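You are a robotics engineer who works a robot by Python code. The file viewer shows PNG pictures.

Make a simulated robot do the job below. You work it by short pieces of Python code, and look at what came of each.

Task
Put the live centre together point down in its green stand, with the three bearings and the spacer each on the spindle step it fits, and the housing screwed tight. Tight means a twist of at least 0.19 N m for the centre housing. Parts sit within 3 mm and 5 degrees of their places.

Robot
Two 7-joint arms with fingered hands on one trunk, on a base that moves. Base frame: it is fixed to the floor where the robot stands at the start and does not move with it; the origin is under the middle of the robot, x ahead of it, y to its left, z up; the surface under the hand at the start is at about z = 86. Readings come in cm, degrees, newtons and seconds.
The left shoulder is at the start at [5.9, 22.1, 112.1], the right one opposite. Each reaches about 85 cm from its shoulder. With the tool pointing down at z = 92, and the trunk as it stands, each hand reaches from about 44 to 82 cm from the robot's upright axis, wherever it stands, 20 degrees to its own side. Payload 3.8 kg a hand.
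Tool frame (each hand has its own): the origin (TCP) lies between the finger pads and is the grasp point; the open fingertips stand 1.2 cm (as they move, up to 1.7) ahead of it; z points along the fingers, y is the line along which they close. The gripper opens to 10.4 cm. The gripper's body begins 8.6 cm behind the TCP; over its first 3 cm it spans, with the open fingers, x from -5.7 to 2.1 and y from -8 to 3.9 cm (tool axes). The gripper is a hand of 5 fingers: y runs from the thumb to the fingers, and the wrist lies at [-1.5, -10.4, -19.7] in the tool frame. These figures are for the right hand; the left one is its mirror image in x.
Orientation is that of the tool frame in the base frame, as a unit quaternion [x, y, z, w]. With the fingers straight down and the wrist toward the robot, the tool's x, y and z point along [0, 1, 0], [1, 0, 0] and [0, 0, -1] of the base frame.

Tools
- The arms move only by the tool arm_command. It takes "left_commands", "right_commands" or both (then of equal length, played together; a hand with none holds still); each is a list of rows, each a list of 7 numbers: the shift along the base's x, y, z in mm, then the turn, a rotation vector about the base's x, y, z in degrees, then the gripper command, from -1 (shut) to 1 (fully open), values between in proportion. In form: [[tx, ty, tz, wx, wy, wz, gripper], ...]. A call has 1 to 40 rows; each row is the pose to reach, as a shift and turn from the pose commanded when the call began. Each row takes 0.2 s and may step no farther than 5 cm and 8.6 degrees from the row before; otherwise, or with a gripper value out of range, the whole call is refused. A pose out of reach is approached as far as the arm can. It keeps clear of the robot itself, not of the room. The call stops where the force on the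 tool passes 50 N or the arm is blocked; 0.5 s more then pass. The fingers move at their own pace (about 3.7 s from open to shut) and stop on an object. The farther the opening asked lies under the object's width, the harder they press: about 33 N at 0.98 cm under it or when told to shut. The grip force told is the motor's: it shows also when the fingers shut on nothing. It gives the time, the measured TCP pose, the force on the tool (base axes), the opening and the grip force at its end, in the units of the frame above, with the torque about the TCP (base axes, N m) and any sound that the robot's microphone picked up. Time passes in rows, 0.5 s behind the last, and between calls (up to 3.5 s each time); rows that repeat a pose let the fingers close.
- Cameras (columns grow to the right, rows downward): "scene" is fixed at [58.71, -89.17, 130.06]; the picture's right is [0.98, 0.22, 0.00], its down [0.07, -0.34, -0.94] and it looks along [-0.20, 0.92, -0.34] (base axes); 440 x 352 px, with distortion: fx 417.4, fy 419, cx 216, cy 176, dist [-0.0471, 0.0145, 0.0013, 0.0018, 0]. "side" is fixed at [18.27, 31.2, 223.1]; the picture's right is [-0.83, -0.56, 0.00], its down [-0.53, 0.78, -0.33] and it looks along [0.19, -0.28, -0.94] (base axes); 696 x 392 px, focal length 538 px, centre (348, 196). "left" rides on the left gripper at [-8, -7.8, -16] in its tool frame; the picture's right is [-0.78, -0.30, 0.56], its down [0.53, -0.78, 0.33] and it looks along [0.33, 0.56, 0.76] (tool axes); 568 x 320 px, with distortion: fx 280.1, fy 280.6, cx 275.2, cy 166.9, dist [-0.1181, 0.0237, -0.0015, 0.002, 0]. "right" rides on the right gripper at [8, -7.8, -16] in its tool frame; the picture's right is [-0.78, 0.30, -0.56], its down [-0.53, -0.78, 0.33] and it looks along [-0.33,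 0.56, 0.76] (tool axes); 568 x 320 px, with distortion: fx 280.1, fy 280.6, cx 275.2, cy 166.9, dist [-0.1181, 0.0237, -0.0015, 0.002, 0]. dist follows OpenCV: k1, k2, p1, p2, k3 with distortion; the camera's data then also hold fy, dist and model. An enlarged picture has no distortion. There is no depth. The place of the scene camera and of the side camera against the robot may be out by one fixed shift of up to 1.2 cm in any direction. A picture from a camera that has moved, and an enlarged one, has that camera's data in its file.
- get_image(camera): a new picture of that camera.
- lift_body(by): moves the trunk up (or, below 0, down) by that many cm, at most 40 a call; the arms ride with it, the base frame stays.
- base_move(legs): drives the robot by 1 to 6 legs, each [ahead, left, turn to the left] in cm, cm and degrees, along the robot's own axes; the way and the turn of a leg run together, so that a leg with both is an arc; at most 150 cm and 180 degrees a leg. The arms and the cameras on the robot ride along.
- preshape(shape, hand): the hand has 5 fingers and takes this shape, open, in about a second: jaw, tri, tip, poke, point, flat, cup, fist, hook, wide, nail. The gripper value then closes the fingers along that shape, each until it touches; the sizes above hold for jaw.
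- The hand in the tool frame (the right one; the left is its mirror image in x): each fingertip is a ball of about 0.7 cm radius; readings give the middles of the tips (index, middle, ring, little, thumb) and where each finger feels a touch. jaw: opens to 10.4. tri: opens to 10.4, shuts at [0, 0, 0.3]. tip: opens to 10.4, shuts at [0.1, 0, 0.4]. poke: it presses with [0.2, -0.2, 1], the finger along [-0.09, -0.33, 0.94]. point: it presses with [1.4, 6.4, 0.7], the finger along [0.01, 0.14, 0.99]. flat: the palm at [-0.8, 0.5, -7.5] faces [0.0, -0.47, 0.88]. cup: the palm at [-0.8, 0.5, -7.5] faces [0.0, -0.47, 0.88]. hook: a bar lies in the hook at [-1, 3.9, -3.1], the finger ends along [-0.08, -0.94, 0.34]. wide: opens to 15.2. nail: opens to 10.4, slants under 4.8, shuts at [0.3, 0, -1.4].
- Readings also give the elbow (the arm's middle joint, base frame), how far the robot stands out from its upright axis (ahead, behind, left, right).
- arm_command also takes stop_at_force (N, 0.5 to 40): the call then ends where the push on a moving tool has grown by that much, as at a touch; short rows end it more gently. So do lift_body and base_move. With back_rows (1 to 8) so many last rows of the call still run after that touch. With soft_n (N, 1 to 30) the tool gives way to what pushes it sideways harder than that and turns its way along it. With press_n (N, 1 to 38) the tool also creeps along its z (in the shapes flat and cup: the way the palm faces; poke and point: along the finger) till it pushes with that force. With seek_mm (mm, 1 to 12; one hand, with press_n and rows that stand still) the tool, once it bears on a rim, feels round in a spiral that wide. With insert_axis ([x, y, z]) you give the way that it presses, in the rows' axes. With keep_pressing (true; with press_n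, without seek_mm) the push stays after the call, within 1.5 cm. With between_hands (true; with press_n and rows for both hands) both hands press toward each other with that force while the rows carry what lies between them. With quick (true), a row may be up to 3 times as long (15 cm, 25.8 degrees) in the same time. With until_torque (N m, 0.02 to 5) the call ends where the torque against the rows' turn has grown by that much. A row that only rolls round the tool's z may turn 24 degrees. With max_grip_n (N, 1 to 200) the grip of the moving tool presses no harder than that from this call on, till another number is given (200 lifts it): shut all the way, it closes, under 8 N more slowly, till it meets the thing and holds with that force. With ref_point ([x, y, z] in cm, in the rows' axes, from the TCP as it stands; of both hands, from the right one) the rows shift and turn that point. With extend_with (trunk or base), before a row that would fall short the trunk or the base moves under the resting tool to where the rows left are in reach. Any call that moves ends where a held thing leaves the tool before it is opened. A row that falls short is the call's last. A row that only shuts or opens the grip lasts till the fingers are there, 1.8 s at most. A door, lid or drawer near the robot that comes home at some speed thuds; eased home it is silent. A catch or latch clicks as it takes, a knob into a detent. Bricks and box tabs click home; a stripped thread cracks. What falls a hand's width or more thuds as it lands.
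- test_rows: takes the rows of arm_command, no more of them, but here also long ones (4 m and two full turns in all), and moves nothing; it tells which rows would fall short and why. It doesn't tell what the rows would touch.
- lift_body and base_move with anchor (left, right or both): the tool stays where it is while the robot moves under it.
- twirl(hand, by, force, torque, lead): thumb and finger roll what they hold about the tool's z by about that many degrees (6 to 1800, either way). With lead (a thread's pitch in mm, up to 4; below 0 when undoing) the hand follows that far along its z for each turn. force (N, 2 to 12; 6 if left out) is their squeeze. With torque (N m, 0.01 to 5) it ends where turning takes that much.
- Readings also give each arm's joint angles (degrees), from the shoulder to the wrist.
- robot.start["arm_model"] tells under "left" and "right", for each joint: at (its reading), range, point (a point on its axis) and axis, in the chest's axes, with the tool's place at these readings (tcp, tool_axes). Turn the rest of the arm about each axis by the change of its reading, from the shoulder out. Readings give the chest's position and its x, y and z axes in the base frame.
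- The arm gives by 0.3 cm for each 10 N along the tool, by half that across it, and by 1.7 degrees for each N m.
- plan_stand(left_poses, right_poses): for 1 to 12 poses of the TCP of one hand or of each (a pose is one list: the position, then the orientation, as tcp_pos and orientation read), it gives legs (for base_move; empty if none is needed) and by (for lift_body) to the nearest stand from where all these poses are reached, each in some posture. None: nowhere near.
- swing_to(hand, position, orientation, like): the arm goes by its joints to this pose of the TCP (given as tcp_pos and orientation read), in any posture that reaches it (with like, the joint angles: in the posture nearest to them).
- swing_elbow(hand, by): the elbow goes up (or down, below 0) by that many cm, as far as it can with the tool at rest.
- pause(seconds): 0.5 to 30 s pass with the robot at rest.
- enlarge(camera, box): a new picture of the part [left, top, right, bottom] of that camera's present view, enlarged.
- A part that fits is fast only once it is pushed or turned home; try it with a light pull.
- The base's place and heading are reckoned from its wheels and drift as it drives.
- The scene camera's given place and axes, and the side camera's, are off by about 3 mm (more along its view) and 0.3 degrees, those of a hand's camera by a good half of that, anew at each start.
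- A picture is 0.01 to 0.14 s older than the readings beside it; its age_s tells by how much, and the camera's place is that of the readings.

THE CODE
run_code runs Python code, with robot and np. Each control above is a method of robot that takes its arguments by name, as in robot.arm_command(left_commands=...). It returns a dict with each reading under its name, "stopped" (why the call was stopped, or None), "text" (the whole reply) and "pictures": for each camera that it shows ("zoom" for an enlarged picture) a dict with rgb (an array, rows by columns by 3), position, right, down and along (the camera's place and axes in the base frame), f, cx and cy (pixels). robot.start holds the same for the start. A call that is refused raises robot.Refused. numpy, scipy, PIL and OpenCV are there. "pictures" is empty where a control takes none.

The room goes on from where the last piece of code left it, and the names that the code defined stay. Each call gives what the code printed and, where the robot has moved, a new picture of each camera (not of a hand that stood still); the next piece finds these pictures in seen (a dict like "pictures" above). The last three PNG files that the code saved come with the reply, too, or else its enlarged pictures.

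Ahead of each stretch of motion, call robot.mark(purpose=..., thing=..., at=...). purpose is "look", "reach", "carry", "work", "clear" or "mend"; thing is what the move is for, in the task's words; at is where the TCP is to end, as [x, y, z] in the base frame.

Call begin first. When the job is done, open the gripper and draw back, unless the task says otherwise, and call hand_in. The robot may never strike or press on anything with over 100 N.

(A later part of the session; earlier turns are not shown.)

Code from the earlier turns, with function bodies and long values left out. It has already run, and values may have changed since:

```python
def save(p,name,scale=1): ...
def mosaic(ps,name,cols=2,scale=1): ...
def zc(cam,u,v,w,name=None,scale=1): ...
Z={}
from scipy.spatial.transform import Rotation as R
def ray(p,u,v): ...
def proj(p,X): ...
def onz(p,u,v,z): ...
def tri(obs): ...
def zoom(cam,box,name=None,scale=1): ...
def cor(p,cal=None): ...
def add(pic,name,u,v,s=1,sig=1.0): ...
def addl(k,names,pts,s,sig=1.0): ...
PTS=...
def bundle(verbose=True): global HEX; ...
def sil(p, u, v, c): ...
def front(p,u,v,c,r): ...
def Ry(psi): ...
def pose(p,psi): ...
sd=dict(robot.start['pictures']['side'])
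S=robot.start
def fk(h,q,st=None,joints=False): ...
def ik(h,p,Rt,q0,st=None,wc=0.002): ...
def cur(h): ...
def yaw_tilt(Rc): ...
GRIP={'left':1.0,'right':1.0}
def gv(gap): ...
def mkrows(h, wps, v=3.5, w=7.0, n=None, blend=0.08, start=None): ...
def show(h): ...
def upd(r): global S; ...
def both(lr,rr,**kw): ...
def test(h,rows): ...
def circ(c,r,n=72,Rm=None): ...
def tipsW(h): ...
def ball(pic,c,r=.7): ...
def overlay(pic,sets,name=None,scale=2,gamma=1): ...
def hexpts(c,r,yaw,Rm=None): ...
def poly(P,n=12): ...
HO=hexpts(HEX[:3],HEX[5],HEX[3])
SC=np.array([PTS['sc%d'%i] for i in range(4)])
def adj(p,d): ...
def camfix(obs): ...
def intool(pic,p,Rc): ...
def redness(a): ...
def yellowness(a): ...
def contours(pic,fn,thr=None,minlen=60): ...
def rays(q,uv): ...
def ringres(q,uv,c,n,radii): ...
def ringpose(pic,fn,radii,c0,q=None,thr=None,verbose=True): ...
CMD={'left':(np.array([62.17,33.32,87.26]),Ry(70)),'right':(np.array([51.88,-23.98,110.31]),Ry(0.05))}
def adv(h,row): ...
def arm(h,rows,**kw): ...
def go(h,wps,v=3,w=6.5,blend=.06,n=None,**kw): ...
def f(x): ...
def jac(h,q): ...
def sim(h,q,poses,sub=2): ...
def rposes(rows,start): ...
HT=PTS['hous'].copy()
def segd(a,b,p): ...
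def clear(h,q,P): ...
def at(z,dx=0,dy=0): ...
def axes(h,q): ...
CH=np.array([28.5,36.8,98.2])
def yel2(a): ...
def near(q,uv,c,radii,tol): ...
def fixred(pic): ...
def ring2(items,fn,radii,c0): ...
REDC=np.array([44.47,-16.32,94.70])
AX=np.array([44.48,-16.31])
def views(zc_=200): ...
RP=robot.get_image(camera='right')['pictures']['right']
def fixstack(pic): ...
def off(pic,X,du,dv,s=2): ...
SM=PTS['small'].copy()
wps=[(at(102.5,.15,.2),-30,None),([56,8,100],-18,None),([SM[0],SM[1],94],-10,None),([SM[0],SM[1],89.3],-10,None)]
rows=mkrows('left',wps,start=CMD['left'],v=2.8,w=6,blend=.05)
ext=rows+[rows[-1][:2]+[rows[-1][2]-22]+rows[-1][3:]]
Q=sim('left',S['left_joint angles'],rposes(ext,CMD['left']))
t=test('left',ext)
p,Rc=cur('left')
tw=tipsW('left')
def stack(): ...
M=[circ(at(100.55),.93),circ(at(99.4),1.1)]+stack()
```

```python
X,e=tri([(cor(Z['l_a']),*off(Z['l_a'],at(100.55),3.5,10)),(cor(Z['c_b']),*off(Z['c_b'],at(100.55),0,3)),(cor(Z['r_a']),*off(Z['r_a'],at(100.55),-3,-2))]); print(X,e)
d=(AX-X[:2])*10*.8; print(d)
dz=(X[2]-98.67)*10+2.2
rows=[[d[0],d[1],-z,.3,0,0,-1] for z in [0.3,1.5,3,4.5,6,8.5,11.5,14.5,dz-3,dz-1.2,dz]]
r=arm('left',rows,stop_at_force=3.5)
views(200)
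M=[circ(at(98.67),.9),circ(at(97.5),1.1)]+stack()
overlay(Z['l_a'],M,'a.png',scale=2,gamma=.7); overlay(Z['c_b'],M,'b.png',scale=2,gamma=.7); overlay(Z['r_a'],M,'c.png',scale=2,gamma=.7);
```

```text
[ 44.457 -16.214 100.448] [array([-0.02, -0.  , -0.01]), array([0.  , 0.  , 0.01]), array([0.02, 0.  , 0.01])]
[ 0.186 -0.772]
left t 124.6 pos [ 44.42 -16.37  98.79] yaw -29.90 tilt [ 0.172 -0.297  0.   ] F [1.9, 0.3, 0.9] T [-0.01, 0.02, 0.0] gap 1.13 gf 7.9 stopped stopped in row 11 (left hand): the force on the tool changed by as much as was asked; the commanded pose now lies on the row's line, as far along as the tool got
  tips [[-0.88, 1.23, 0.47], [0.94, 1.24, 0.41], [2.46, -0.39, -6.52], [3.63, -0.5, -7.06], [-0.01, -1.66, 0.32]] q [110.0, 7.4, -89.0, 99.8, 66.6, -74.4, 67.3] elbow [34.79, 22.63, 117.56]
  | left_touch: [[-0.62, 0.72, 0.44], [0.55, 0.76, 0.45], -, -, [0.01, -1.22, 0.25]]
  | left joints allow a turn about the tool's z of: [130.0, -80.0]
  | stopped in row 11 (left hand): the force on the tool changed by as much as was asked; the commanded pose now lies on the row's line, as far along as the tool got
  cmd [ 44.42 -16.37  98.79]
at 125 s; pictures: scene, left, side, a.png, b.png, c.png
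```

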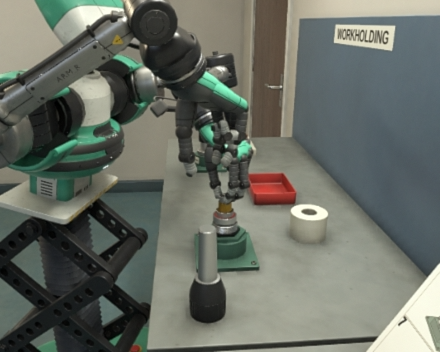

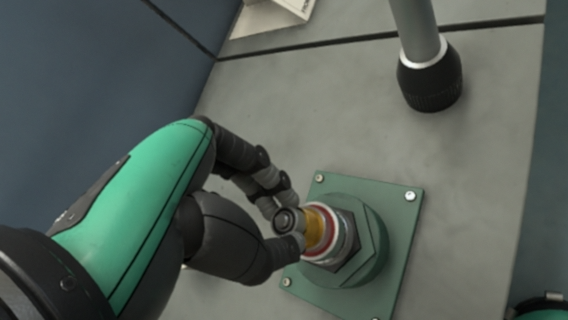

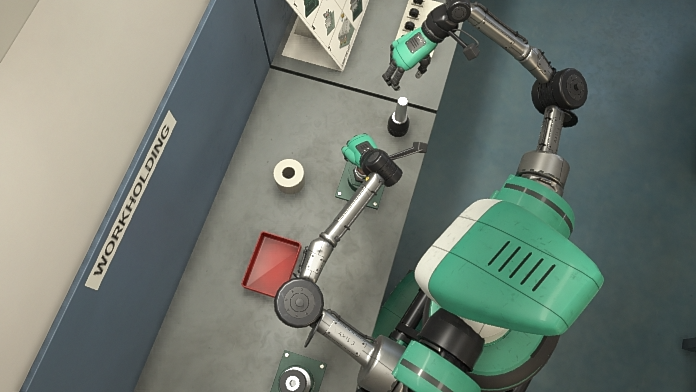

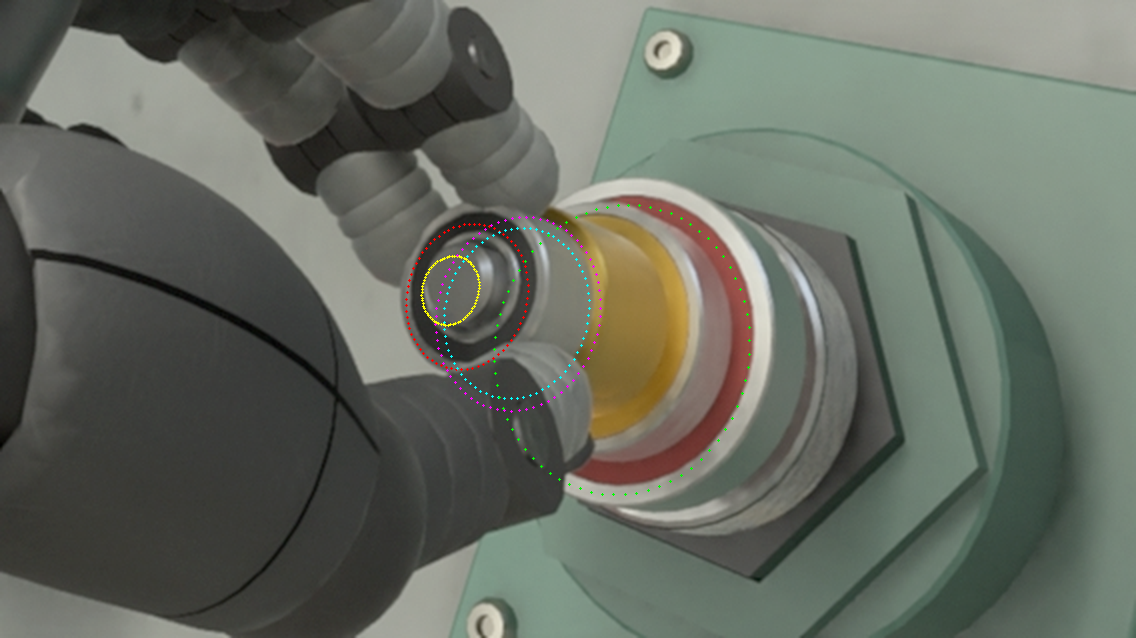

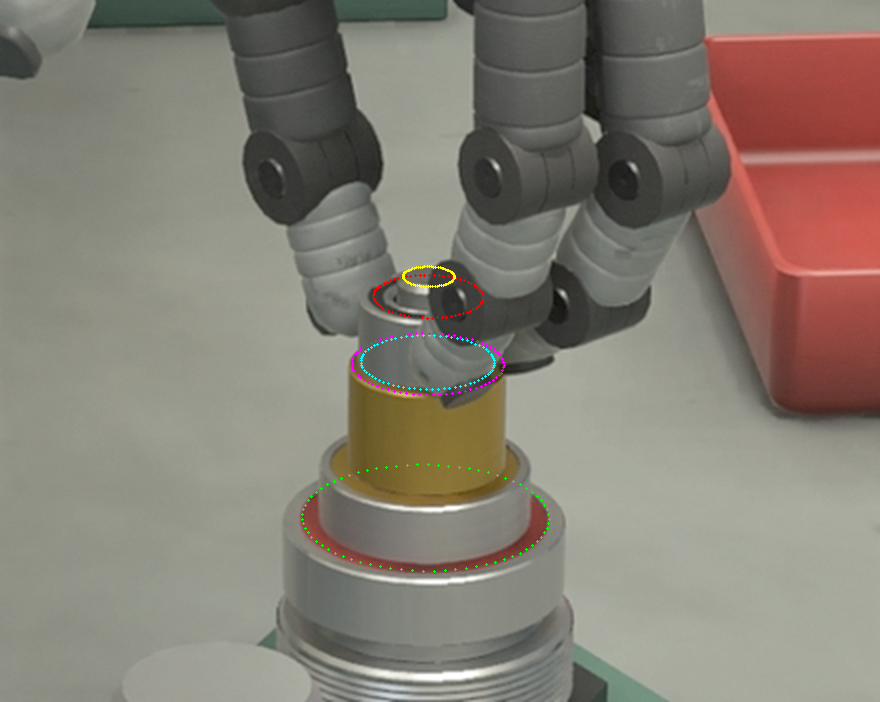

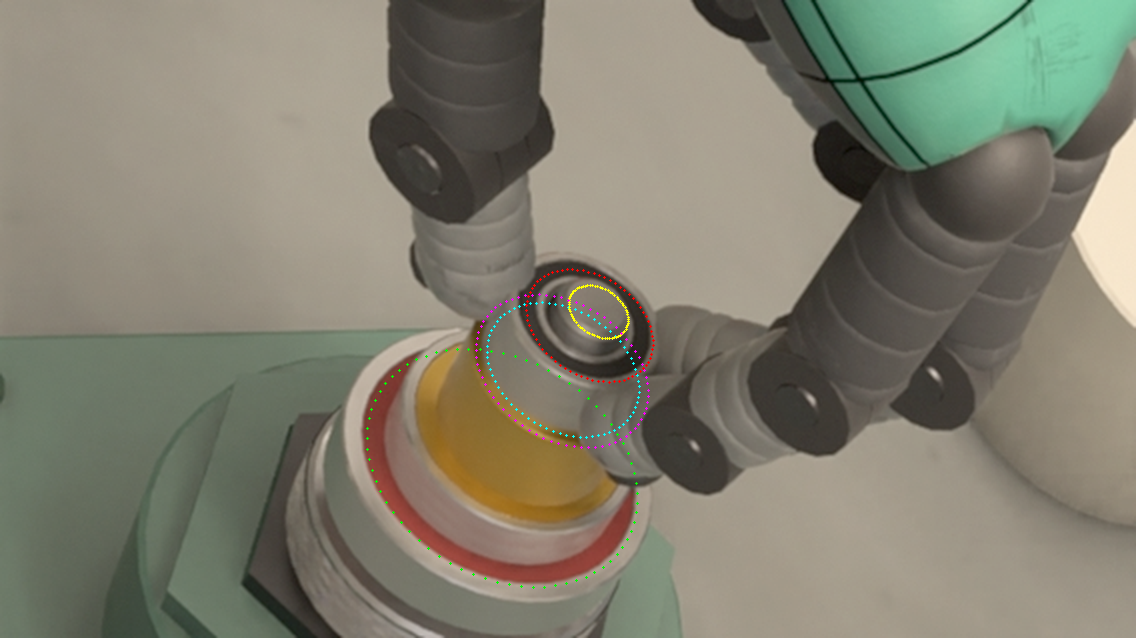

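```python
CMD['left']=(np.array([44.64,-16.5,98.75]),CMD['left'][1])
robot.mark(purpose='clear',thing='small bearing',at=[47,18,106])
r=arm('left',[[0,0,0,0,0,0,gv(3.6)]])
r=go('left',[(at(104,.15,.1),-32,None),([47,18,106],-85,gv(6))],v=2.6,w=5.5,blend=.06)
Z['c_b']=zc('scene',228,212,74); u,v=proj(cor(RP),at(96))[0]; Z['r_a']=zc('right',u,v,120); u,v=proj(cor(RP),HT-[0,0,5])[0]; Z['r_h']=zc('right',u,v,130)
overlay(Z['c_b'],[circ(at(98.68),1.05),circ(at(97.47),1.25),circ(at(95.69),1.7),circ(at(94.7),2.3)],'a.png',scale=2.5,gamma=.7)
save(Z['r_a'],'b.png',2)
overlay(Z['r_h'],[circ(HT,1.2),circ(HT*[1,1,0]+[0,0,92.45],2.0)],'c.png',scale=2,gamma=.7);
```

```text
left t 126.5 pos [ 44.41 -16.39  98.74] yaw -29.90 tilt [ 0.172 -0.297  0.   ] F [0.1, 0.1, -0.2] T [-0.03, 0.0, 0.02] gap 3.6 gf 0.2 stopped None
  tips [[-0.88, 2.57, 0.36], [0.78, 2.53, 0.32], [2.45, -0.6, -5.62], [3.6, -0.93, -6.26], [-0.03, -2.59, 0.28]] q [110.0, 7.4, -89.0, 99.9, 66.5, -74.4, 67.3] elbow [34.79, 22.63, 117.56]
  | left_mean force: [0.28, 0.01, 0.45]
  | right_mean force: [-0.11, -0.1, -0.03]
  | left joints allow a turn about the tool's z of: [130.0, -80.0]
  cmd [ 44.64 -16.5   98.75]
left t 131.1 pos [ 46.77  18.09 106.16] yaw -85.30 tilt [0. 0. 0.] F [0.0, -0.7, 0.0] T [0.01, 0.02, -0.03] gap 6.01 gf 0.1 stopped None
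  tips [[-0.89, 3.75, 0.37], [0.75, 3.59, 0.42], [2.5, -0.65, -5.5], [3.6, -0.93, -6.26], [-0.03, -3.74, 0.23]] q [97.4, 60.0, -64.7, 100.5, 118.1, -85.4, -40.0] elbow [22.69, 46.52, 112.77]
  | left joints allow a turn about the tool's z of: [120.0, -220.0]
  cmd [ 47.  18. 106.]
at 131 s; pictures: scene, left, side, a.png, b.png, c.png
```

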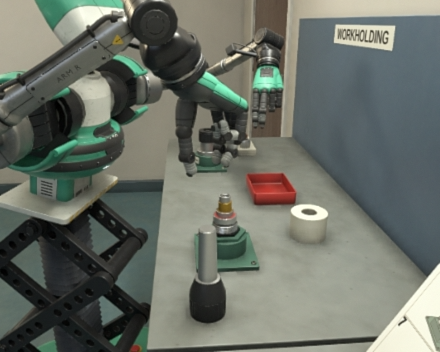

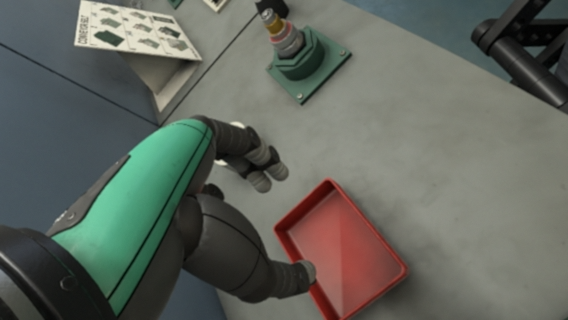

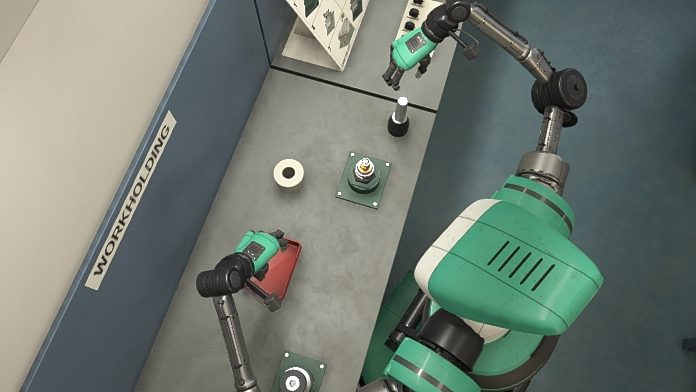

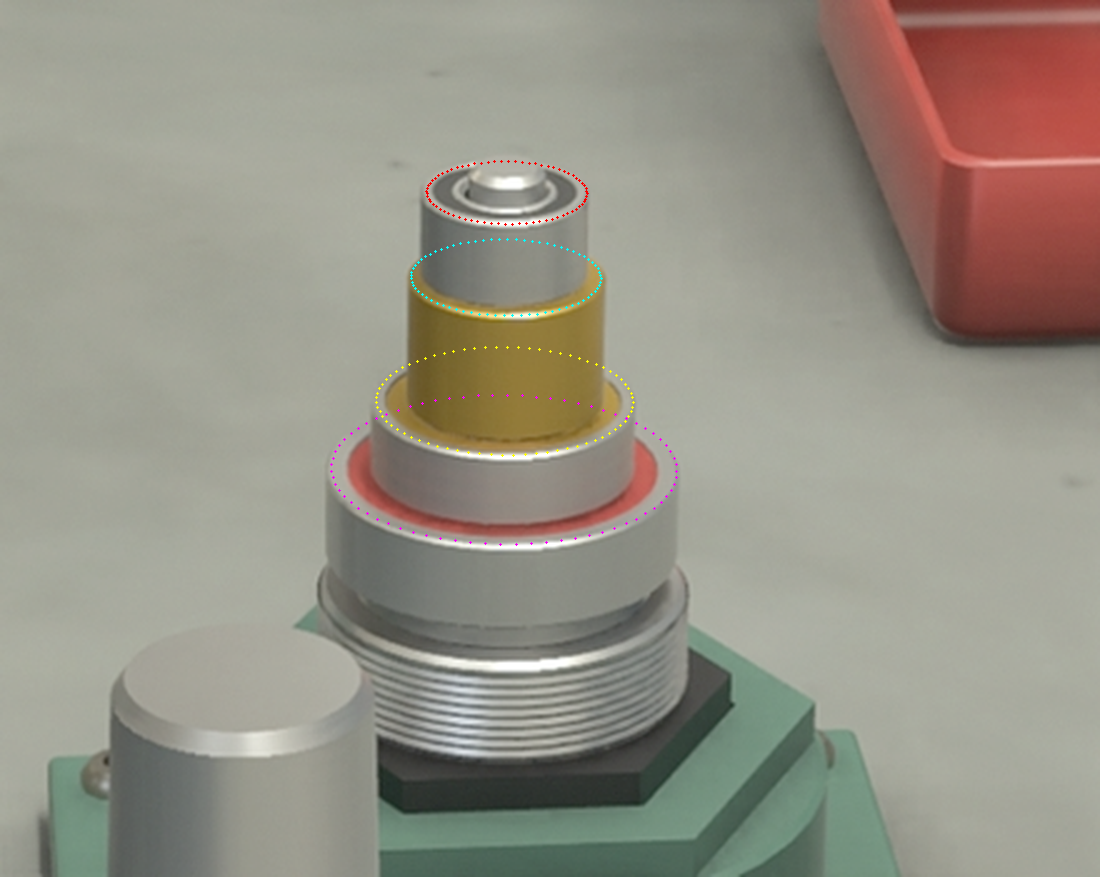

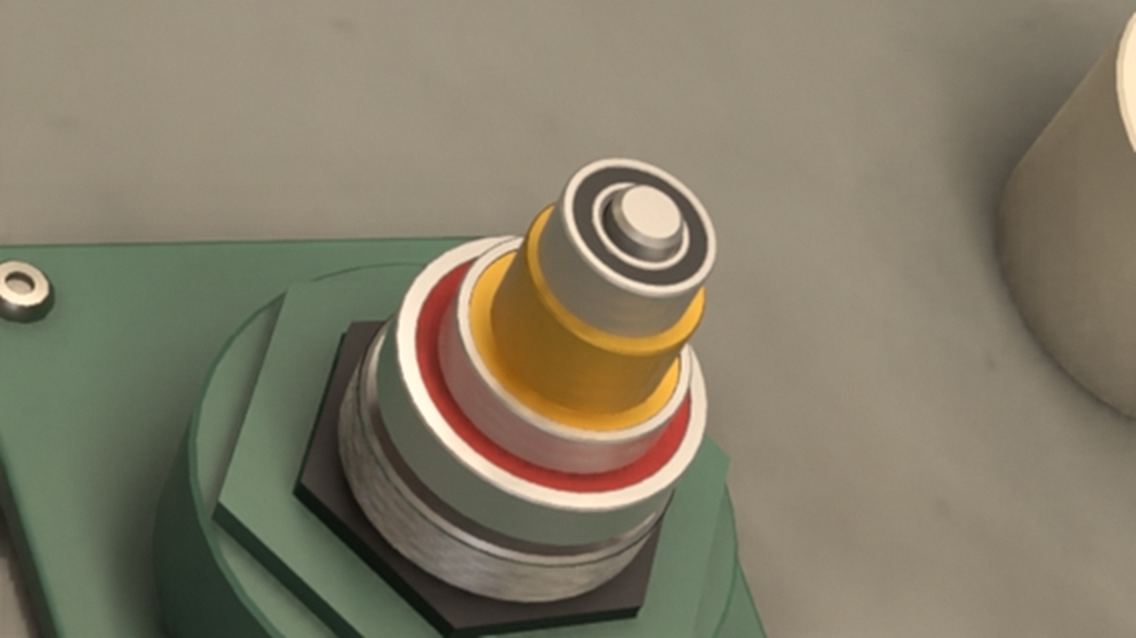

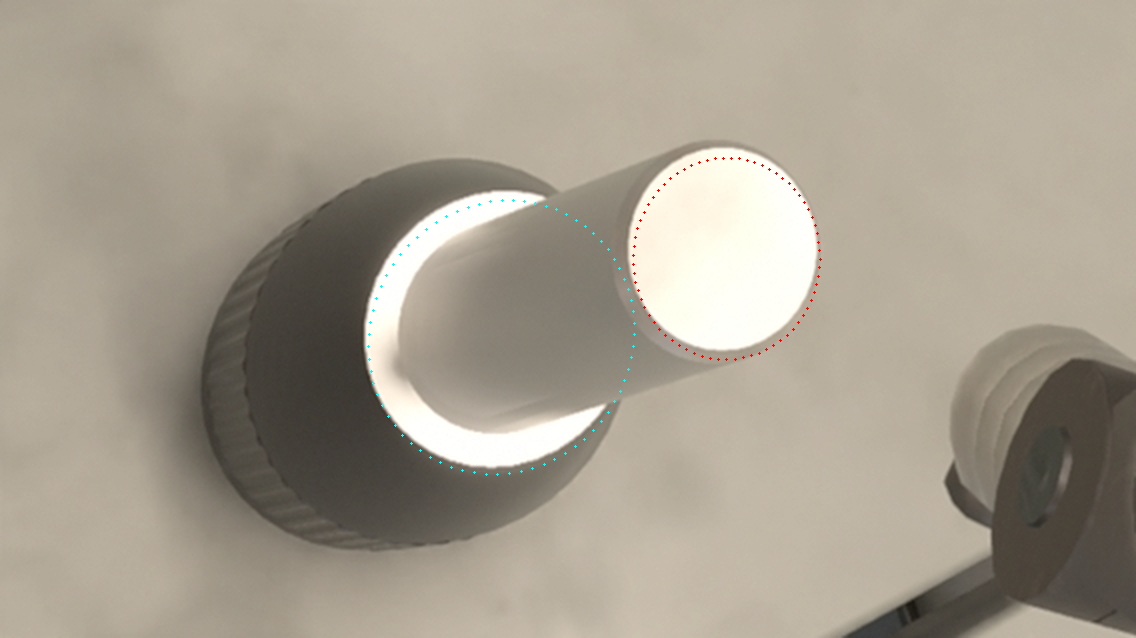

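```python
robot.mark(purpose='reach',thing='housing',at=[45.42,-35.05,99.45])
rows=mkrows('right',[([45.42,-35.05,99.45],60,gv(4.3))],v=1.8,start=CMD['right']); rows+=[rows[-1],rows[-1][:6]+[-1]]+[rows[-1][:6]+[-1]]*2
r=arm('right',rows,max_grip_n=25)
Z['r_a']=zc('right',240,225,260); Z['c_b']=zc('scene',208,240,90); tw=tipsW('right')
def hmodel(top,n=np.array([0,0,1.])):
    Rm=R.align_vectors([n],[[0,0,1]])[0]; top=np.array(top)
    return [circ(top,1.2,Rm=Rm),circ(top-8.65*n,2.0,Rm=Rm),circ(top-11.9*n,2.96,Rm=Rm),circ(top-15.15*n,2.9,Rm=Rm)]
overlay(Z['r_a'],hmodel(HT),'a.png',scale=2,gamma=.7)
overlay(Z['c_b'],hmodel(HT),'b.png',scale=2,gamma=.7);
```

```text
right t 135.6 pos [ 45.15 -35.03  99.44] yaw 59.98 tilt [-0.17  -0.192  0.   ] F [-1.1, -0.9, 0.6] T [0.06, -0.03, 0.0] gap 1.92 gf 17.5 stopped None
  tips [[0.94, 1.54, 0.43], [-0.86, 1.59, 0.38], [-2.5, -0.73, -6.3], [-3.57, -0.72, -6.8], [0.11, -1.89, 0.25]] q [89.3, 88.2, -67.9, 104.9, 117.8, -74.0, -44.3] elbow [9.73, -51.07, 112.65]
  | left_mean force: [0.05, -0.1, 0.1]
  | right_mean force: [-0.26, 0.01, -0.08]
  | right_touch: [[0.68, 1.05, 0.39], [-0.66, 1.33, 0.41], -, -, [0.0, -1.35, 0.3]]
  | right joints allow a turn about the tool's z of: [200.0, -130.0]
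  cmd [ 45.42 -35.05  99.45]
at 136 s; pictures: scene, right, side, a.png, b.png
```

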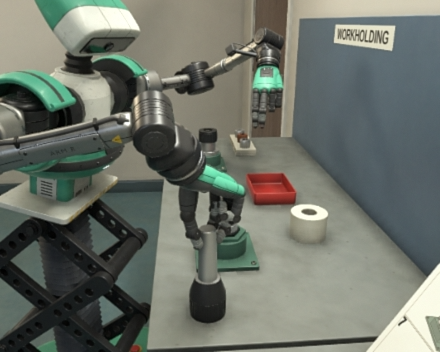

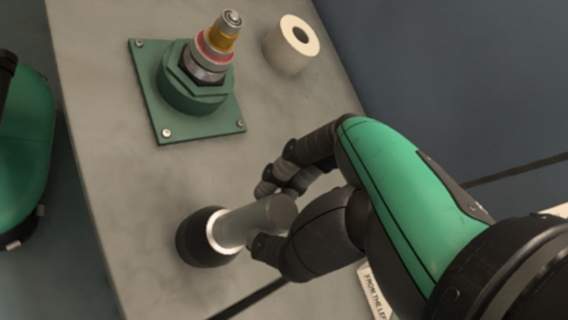

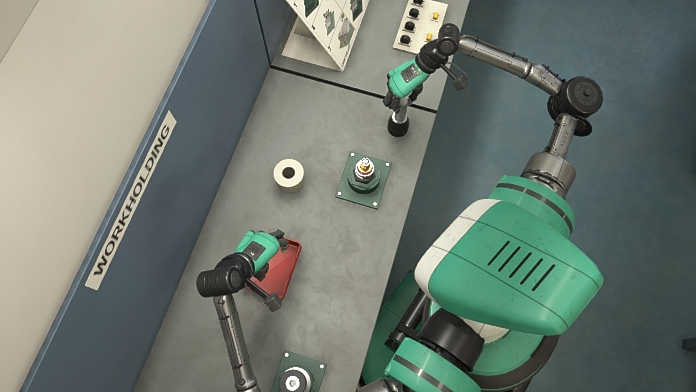

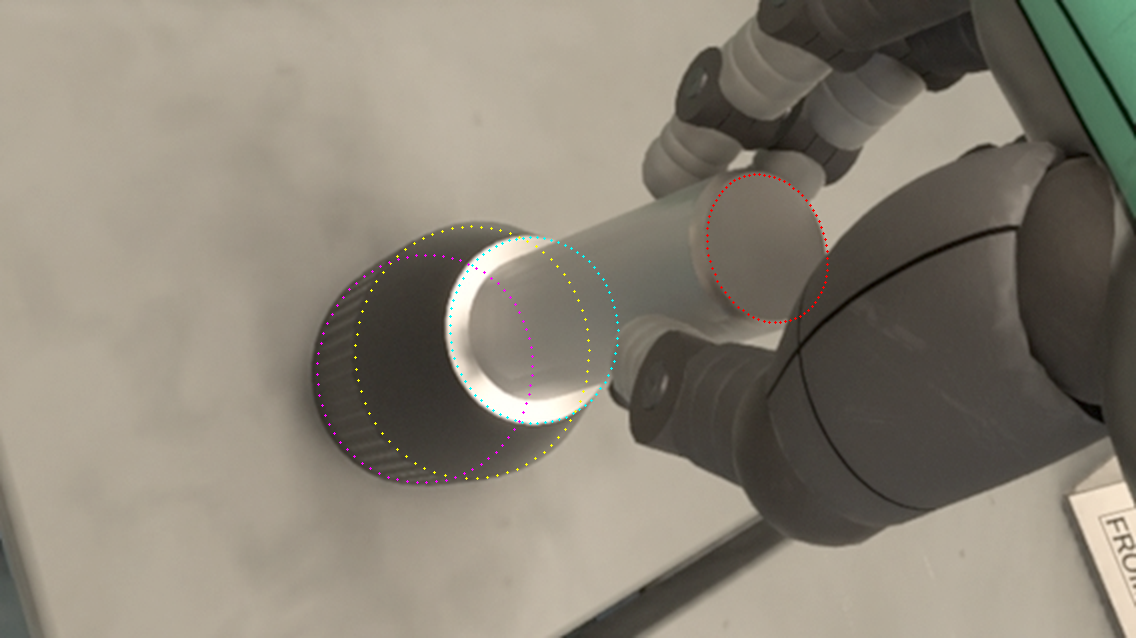

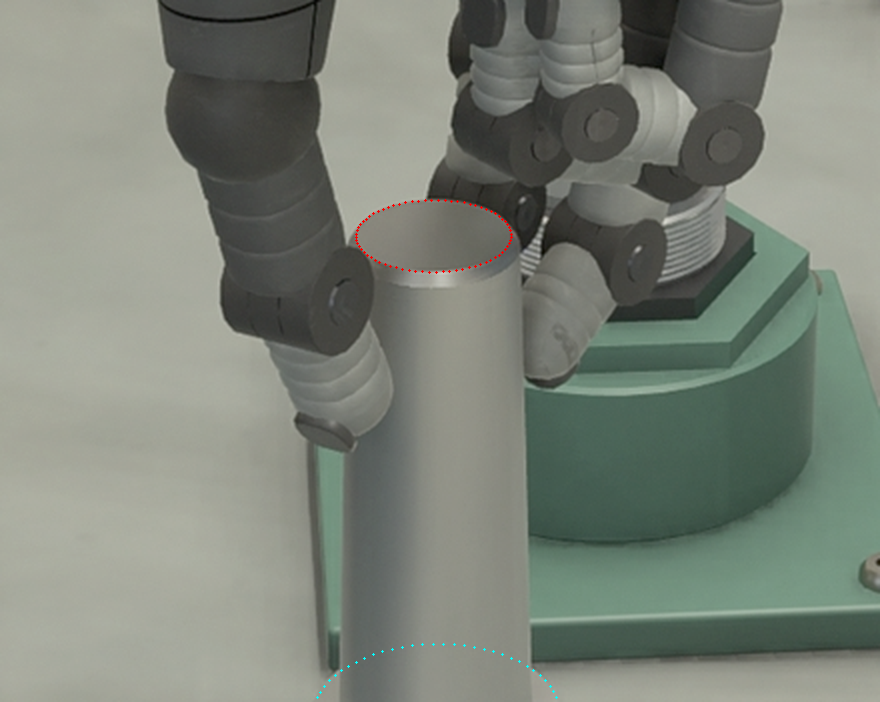

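```python
robot.mark(purpose='carry',thing='housing over the bearings onto the cap',at=list(at(106)))
r=go('right',[([45.42,-35.05,101.0],60,None)],v=.4)
test('right',mkrows('right',[([45.42,-35.05,113],65,None),(at(114.5),100,None),(at(105.5),100,None)],start=CMD['right'],v=2.5))
d=list((at(105.5)-CMD['right'][0])*10); d2=list((at(114.5)-CMD['right'][0])*10)
test('right',[[0,0,120,0,0,5,-1],d2+[0,0,40,-1],d+[0,0,40,-1]]+[d+[0,0,40-k,-1] for k in range(15,241,15)])
Z['r_a']=zc('right',240,225,260); Z['c_b']=zc('scene',208,268,135)
overlay(Z['r_a'],hmodel(HT+[0,0,1.3]),'a.png',scale=2,gamma=.7)
overlay(Z['c_b'],hmodel(HT+[0,0,1.3]),'b.png',scale=2.5,gamma=.7);
```

```text
right t 137.6 pos [ 45.35 -34.89 101.13] yaw 59.98 tilt [-0.251 -0.051  0.   ] F [-0.5, 0.1, -9.0] T [0.02, 0.01, -0.05] gap 1.74 gf 24.8 stopped None
  tips [[0.94, 1.54, 0.43], [-1.01, 1.7, 0.33], [-2.5, -0.35, -6.57], [-3.7, -0.55, -6.99], [-0.04, -1.76, 0.21]] q [90.4, 87.4, -66.3, 104.2, 117.9, -76.5, -42.8] elbow [10.22, -51.24, 113.03]
  | right_touch: [[0.63, 1.06, 0.34], [-0.81, 1.34, 0.38], -, -, [-0.09, -1.25, 0.36]]
  | right joints allow a turn about the tool's z of: [120.0, -130.0]
  cmd [ 45.42 -35.05 101.  ]
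21 every row is in reach
right fingertips at the last pose, as now bent (base frame): [[43.2, -14.9, 105.2], [45.1, -14.4, 105.2], [46.9, -16.2, 112.2], [48.1, -16.2, 112.6], [44.7, -18.0, 105.4]]
19 every row is in reach
right fingertips at the last pose, as now bent (base frame): [[43.8, -17.9, 105.2], [42.4, -16.6, 105.2], [43.1, -14.1, 112.2], [42.5, -13.0, 112.6], [45.7, -15.1, 105.4]]
at 138 s; pictures: scene, right, side, a.png, b.png
```

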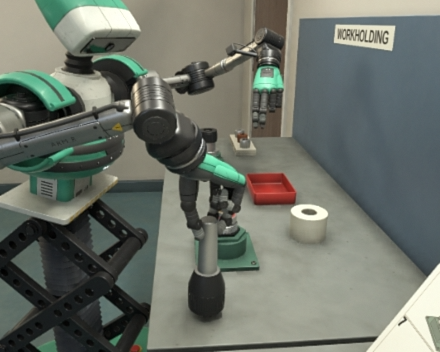

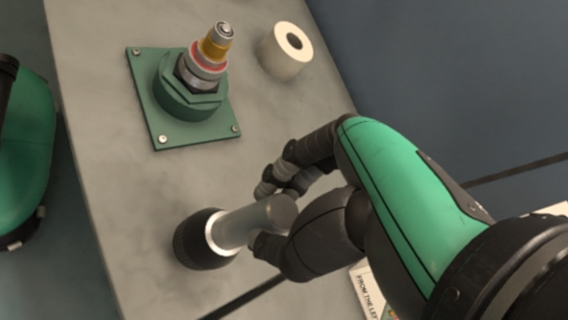

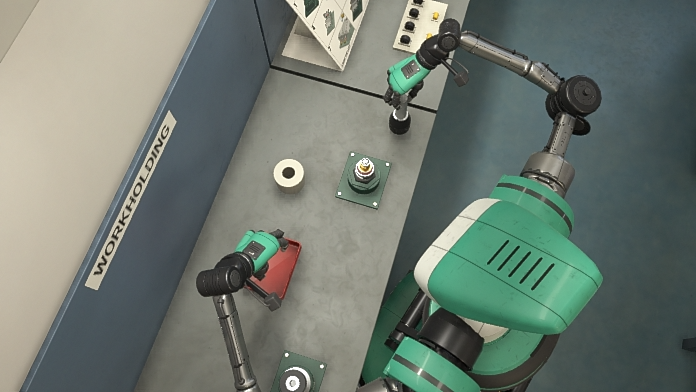

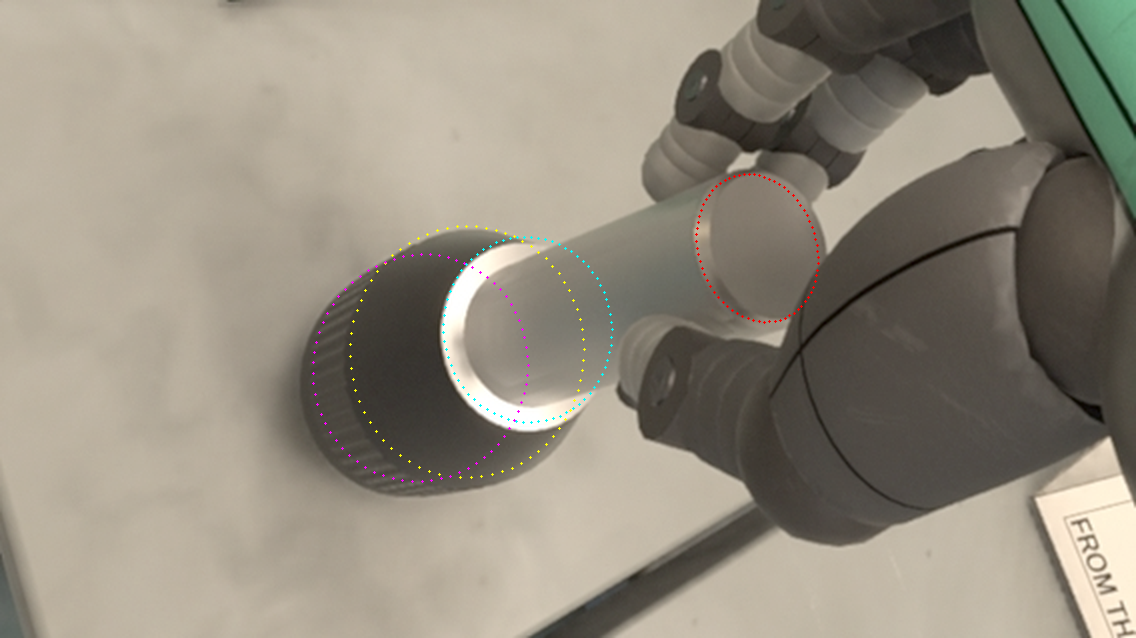

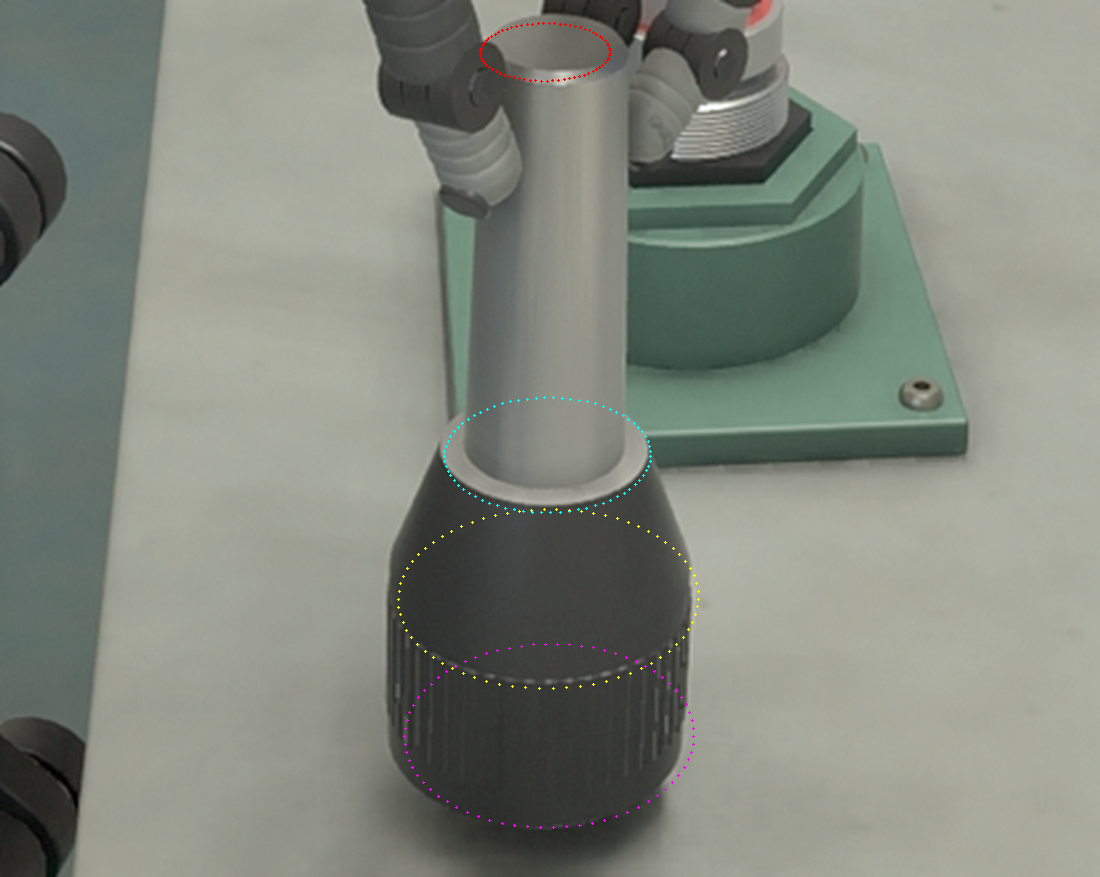

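```python
Rin=Ry(60).inv()*R.from_rotvec(np.radians([0,-1.7,0]))*Ry(60)
r=go('right',[([45.35,-34.5,114.5],Ry(72)*Rin,None),(at(115.3,0,-.1),Ry(100)*Rin,None),(at(113.0,0,-.1),Ry(100)*Rin,None)],v=1.7,w=4,blend=.08)
def hviews(top,vc=190):
    Z['r_a']=zc('right',235,228,260); Z['c_b']=zc('scene',226,vc,150); u,v=proj(cor(sd),np.array(top)-[0,0,10])[0]; Z['s_a']=zc('side',u,v,116)
    M=hmodel(top)+[poly(HO),SC]
    overlay(Z['r_a'],M,'a.png',scale=2.5,gamma=.6); overlay(Z['c_b'],M,'b.png',scale=2.5,gamma=.7); overlay(Z['s_a'],M,'c.png',scale=2,gamma=.6)
hviews(at(114.6),175)
```

```text
right t 143.1 pos [ 44.29 -16.27 113.07] yaw 99.77 tilt [ 1.165 -1.511 -0.013] F [-0.3, -0.3, -8.8] T [-0.04, 0.06, 0.02] gap 1.74 gf 24.7 stopped None
  tips [[0.86, 1.46, 0.42], [-1.01, 1.58, 0.42], [-2.5, -0.35, -6.57], [-3.7, -0.55, -6.99], [-0.04, -1.76, 0.21]] q [104.2, 53.7, -61.7, 95.6, 126.2, -95.6, -46.1] elbow [25.18, -43.99, 115.15]
  | right_touch: [[0.67, 1.06, 0.39], [-0.74, 1.28, 0.33], -, -, [-0.11, -1.42, 0.35]]
  | right joints allow a turn about the tool's z of: [240.0, -80.0]
  cmd [ 44.48 -16.41 113.  ]
at 143 s; pictures: scene, right, side, a.png, b.png, c.png
```

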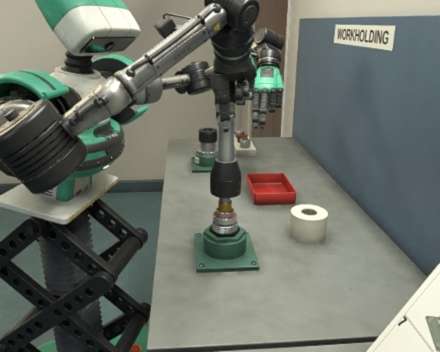

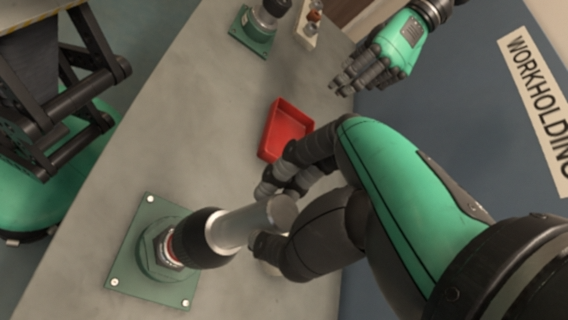

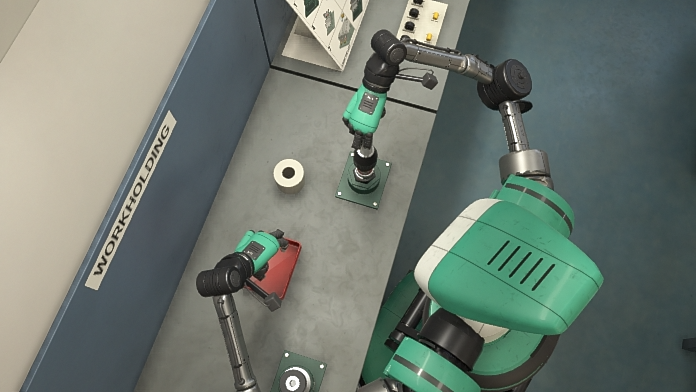

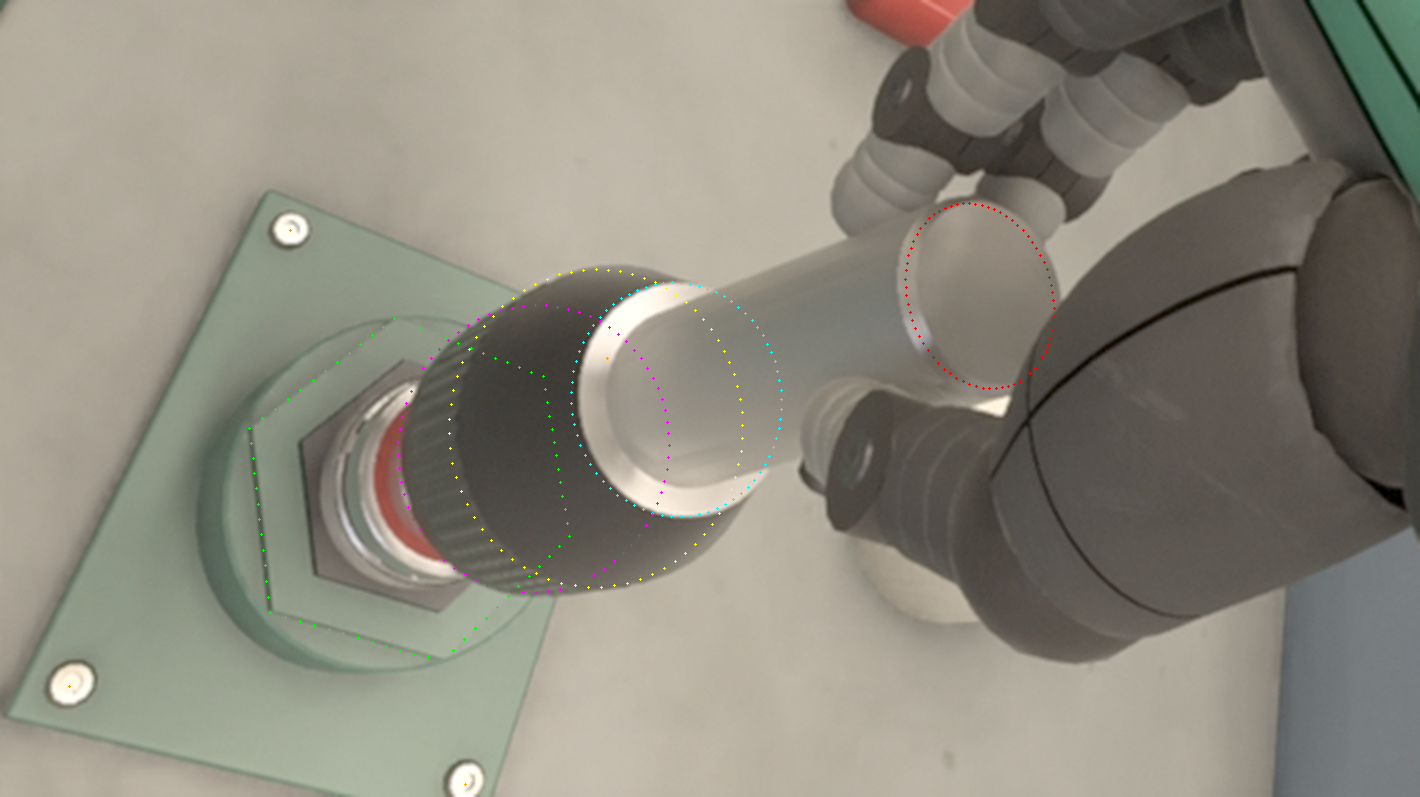

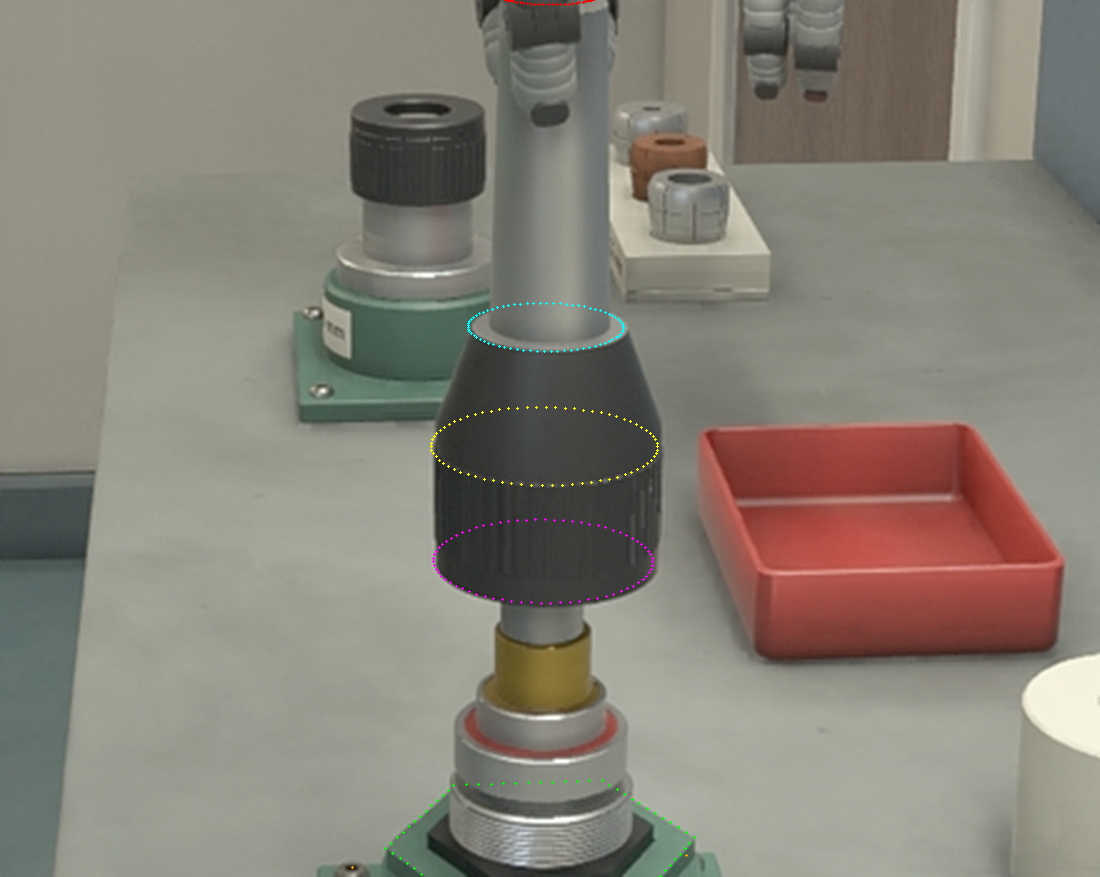

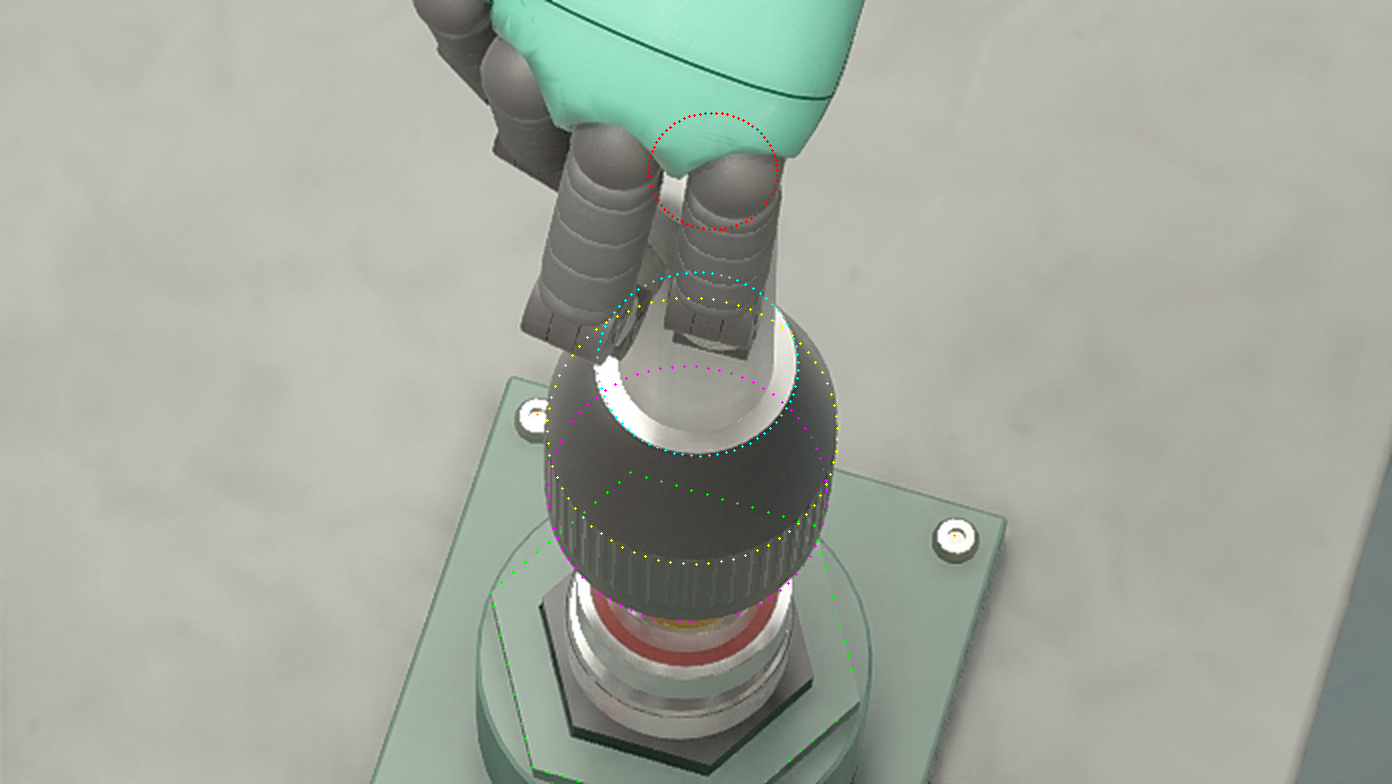

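```python
zs=[2,6,11,16,21,26,31,36,40,43]+list(np.arange(45.5,80,2.0))
r=arm('right',[[-.9,.1,-z,0,0,0,-1] for z in zs],stop_at_force=7)
p,Rc=cur('right'); hviews(at(p[2]+1.53),190)
```

```text
right t 149.1 pos [ 44.41 -16.24 105.81] yaw 100.00 tilt [ 1.053 -1.519 -0.011] F [1.0, 0.7, -8.4] T [0.0, -0.01, -0.02] gap 1.68 gf 24.9 stopped stopped in row 27 (right hand): the force on the tool changed by as much as was asked; the commanded pose now lies on the row's line, as far along as the tool got
  tips [[0.86, 1.46, 0.42], [-0.75, 1.61, 0.44], [-2.5, -0.35, -6.57], [-3.7, -0.55, -6.99], [0.14, -1.92, 0.27]] q [96.7, 58.6, -64.3, 102.6, 123.1, -88.2, -50.5] elbow [23.35, -45.92, 112.71]
  | right_touch: [[0.71, 1.15, 0.42], [-0.58, 1.19, 0.37], -, -, [0.08, -1.44, 0.32]]
  | right joints allow a turn about the tool's z of: [230.0, -120.0]
  | stopped in row 27 (right hand): the force on the tool changed by as much as was asked; the commanded pose now lies on the row's line, as far along as the tool got
  cmd [ 44.41 -16.24 105.81]
at 149 s; pictures: scene, right, side, a.png, b.png, c.png
```

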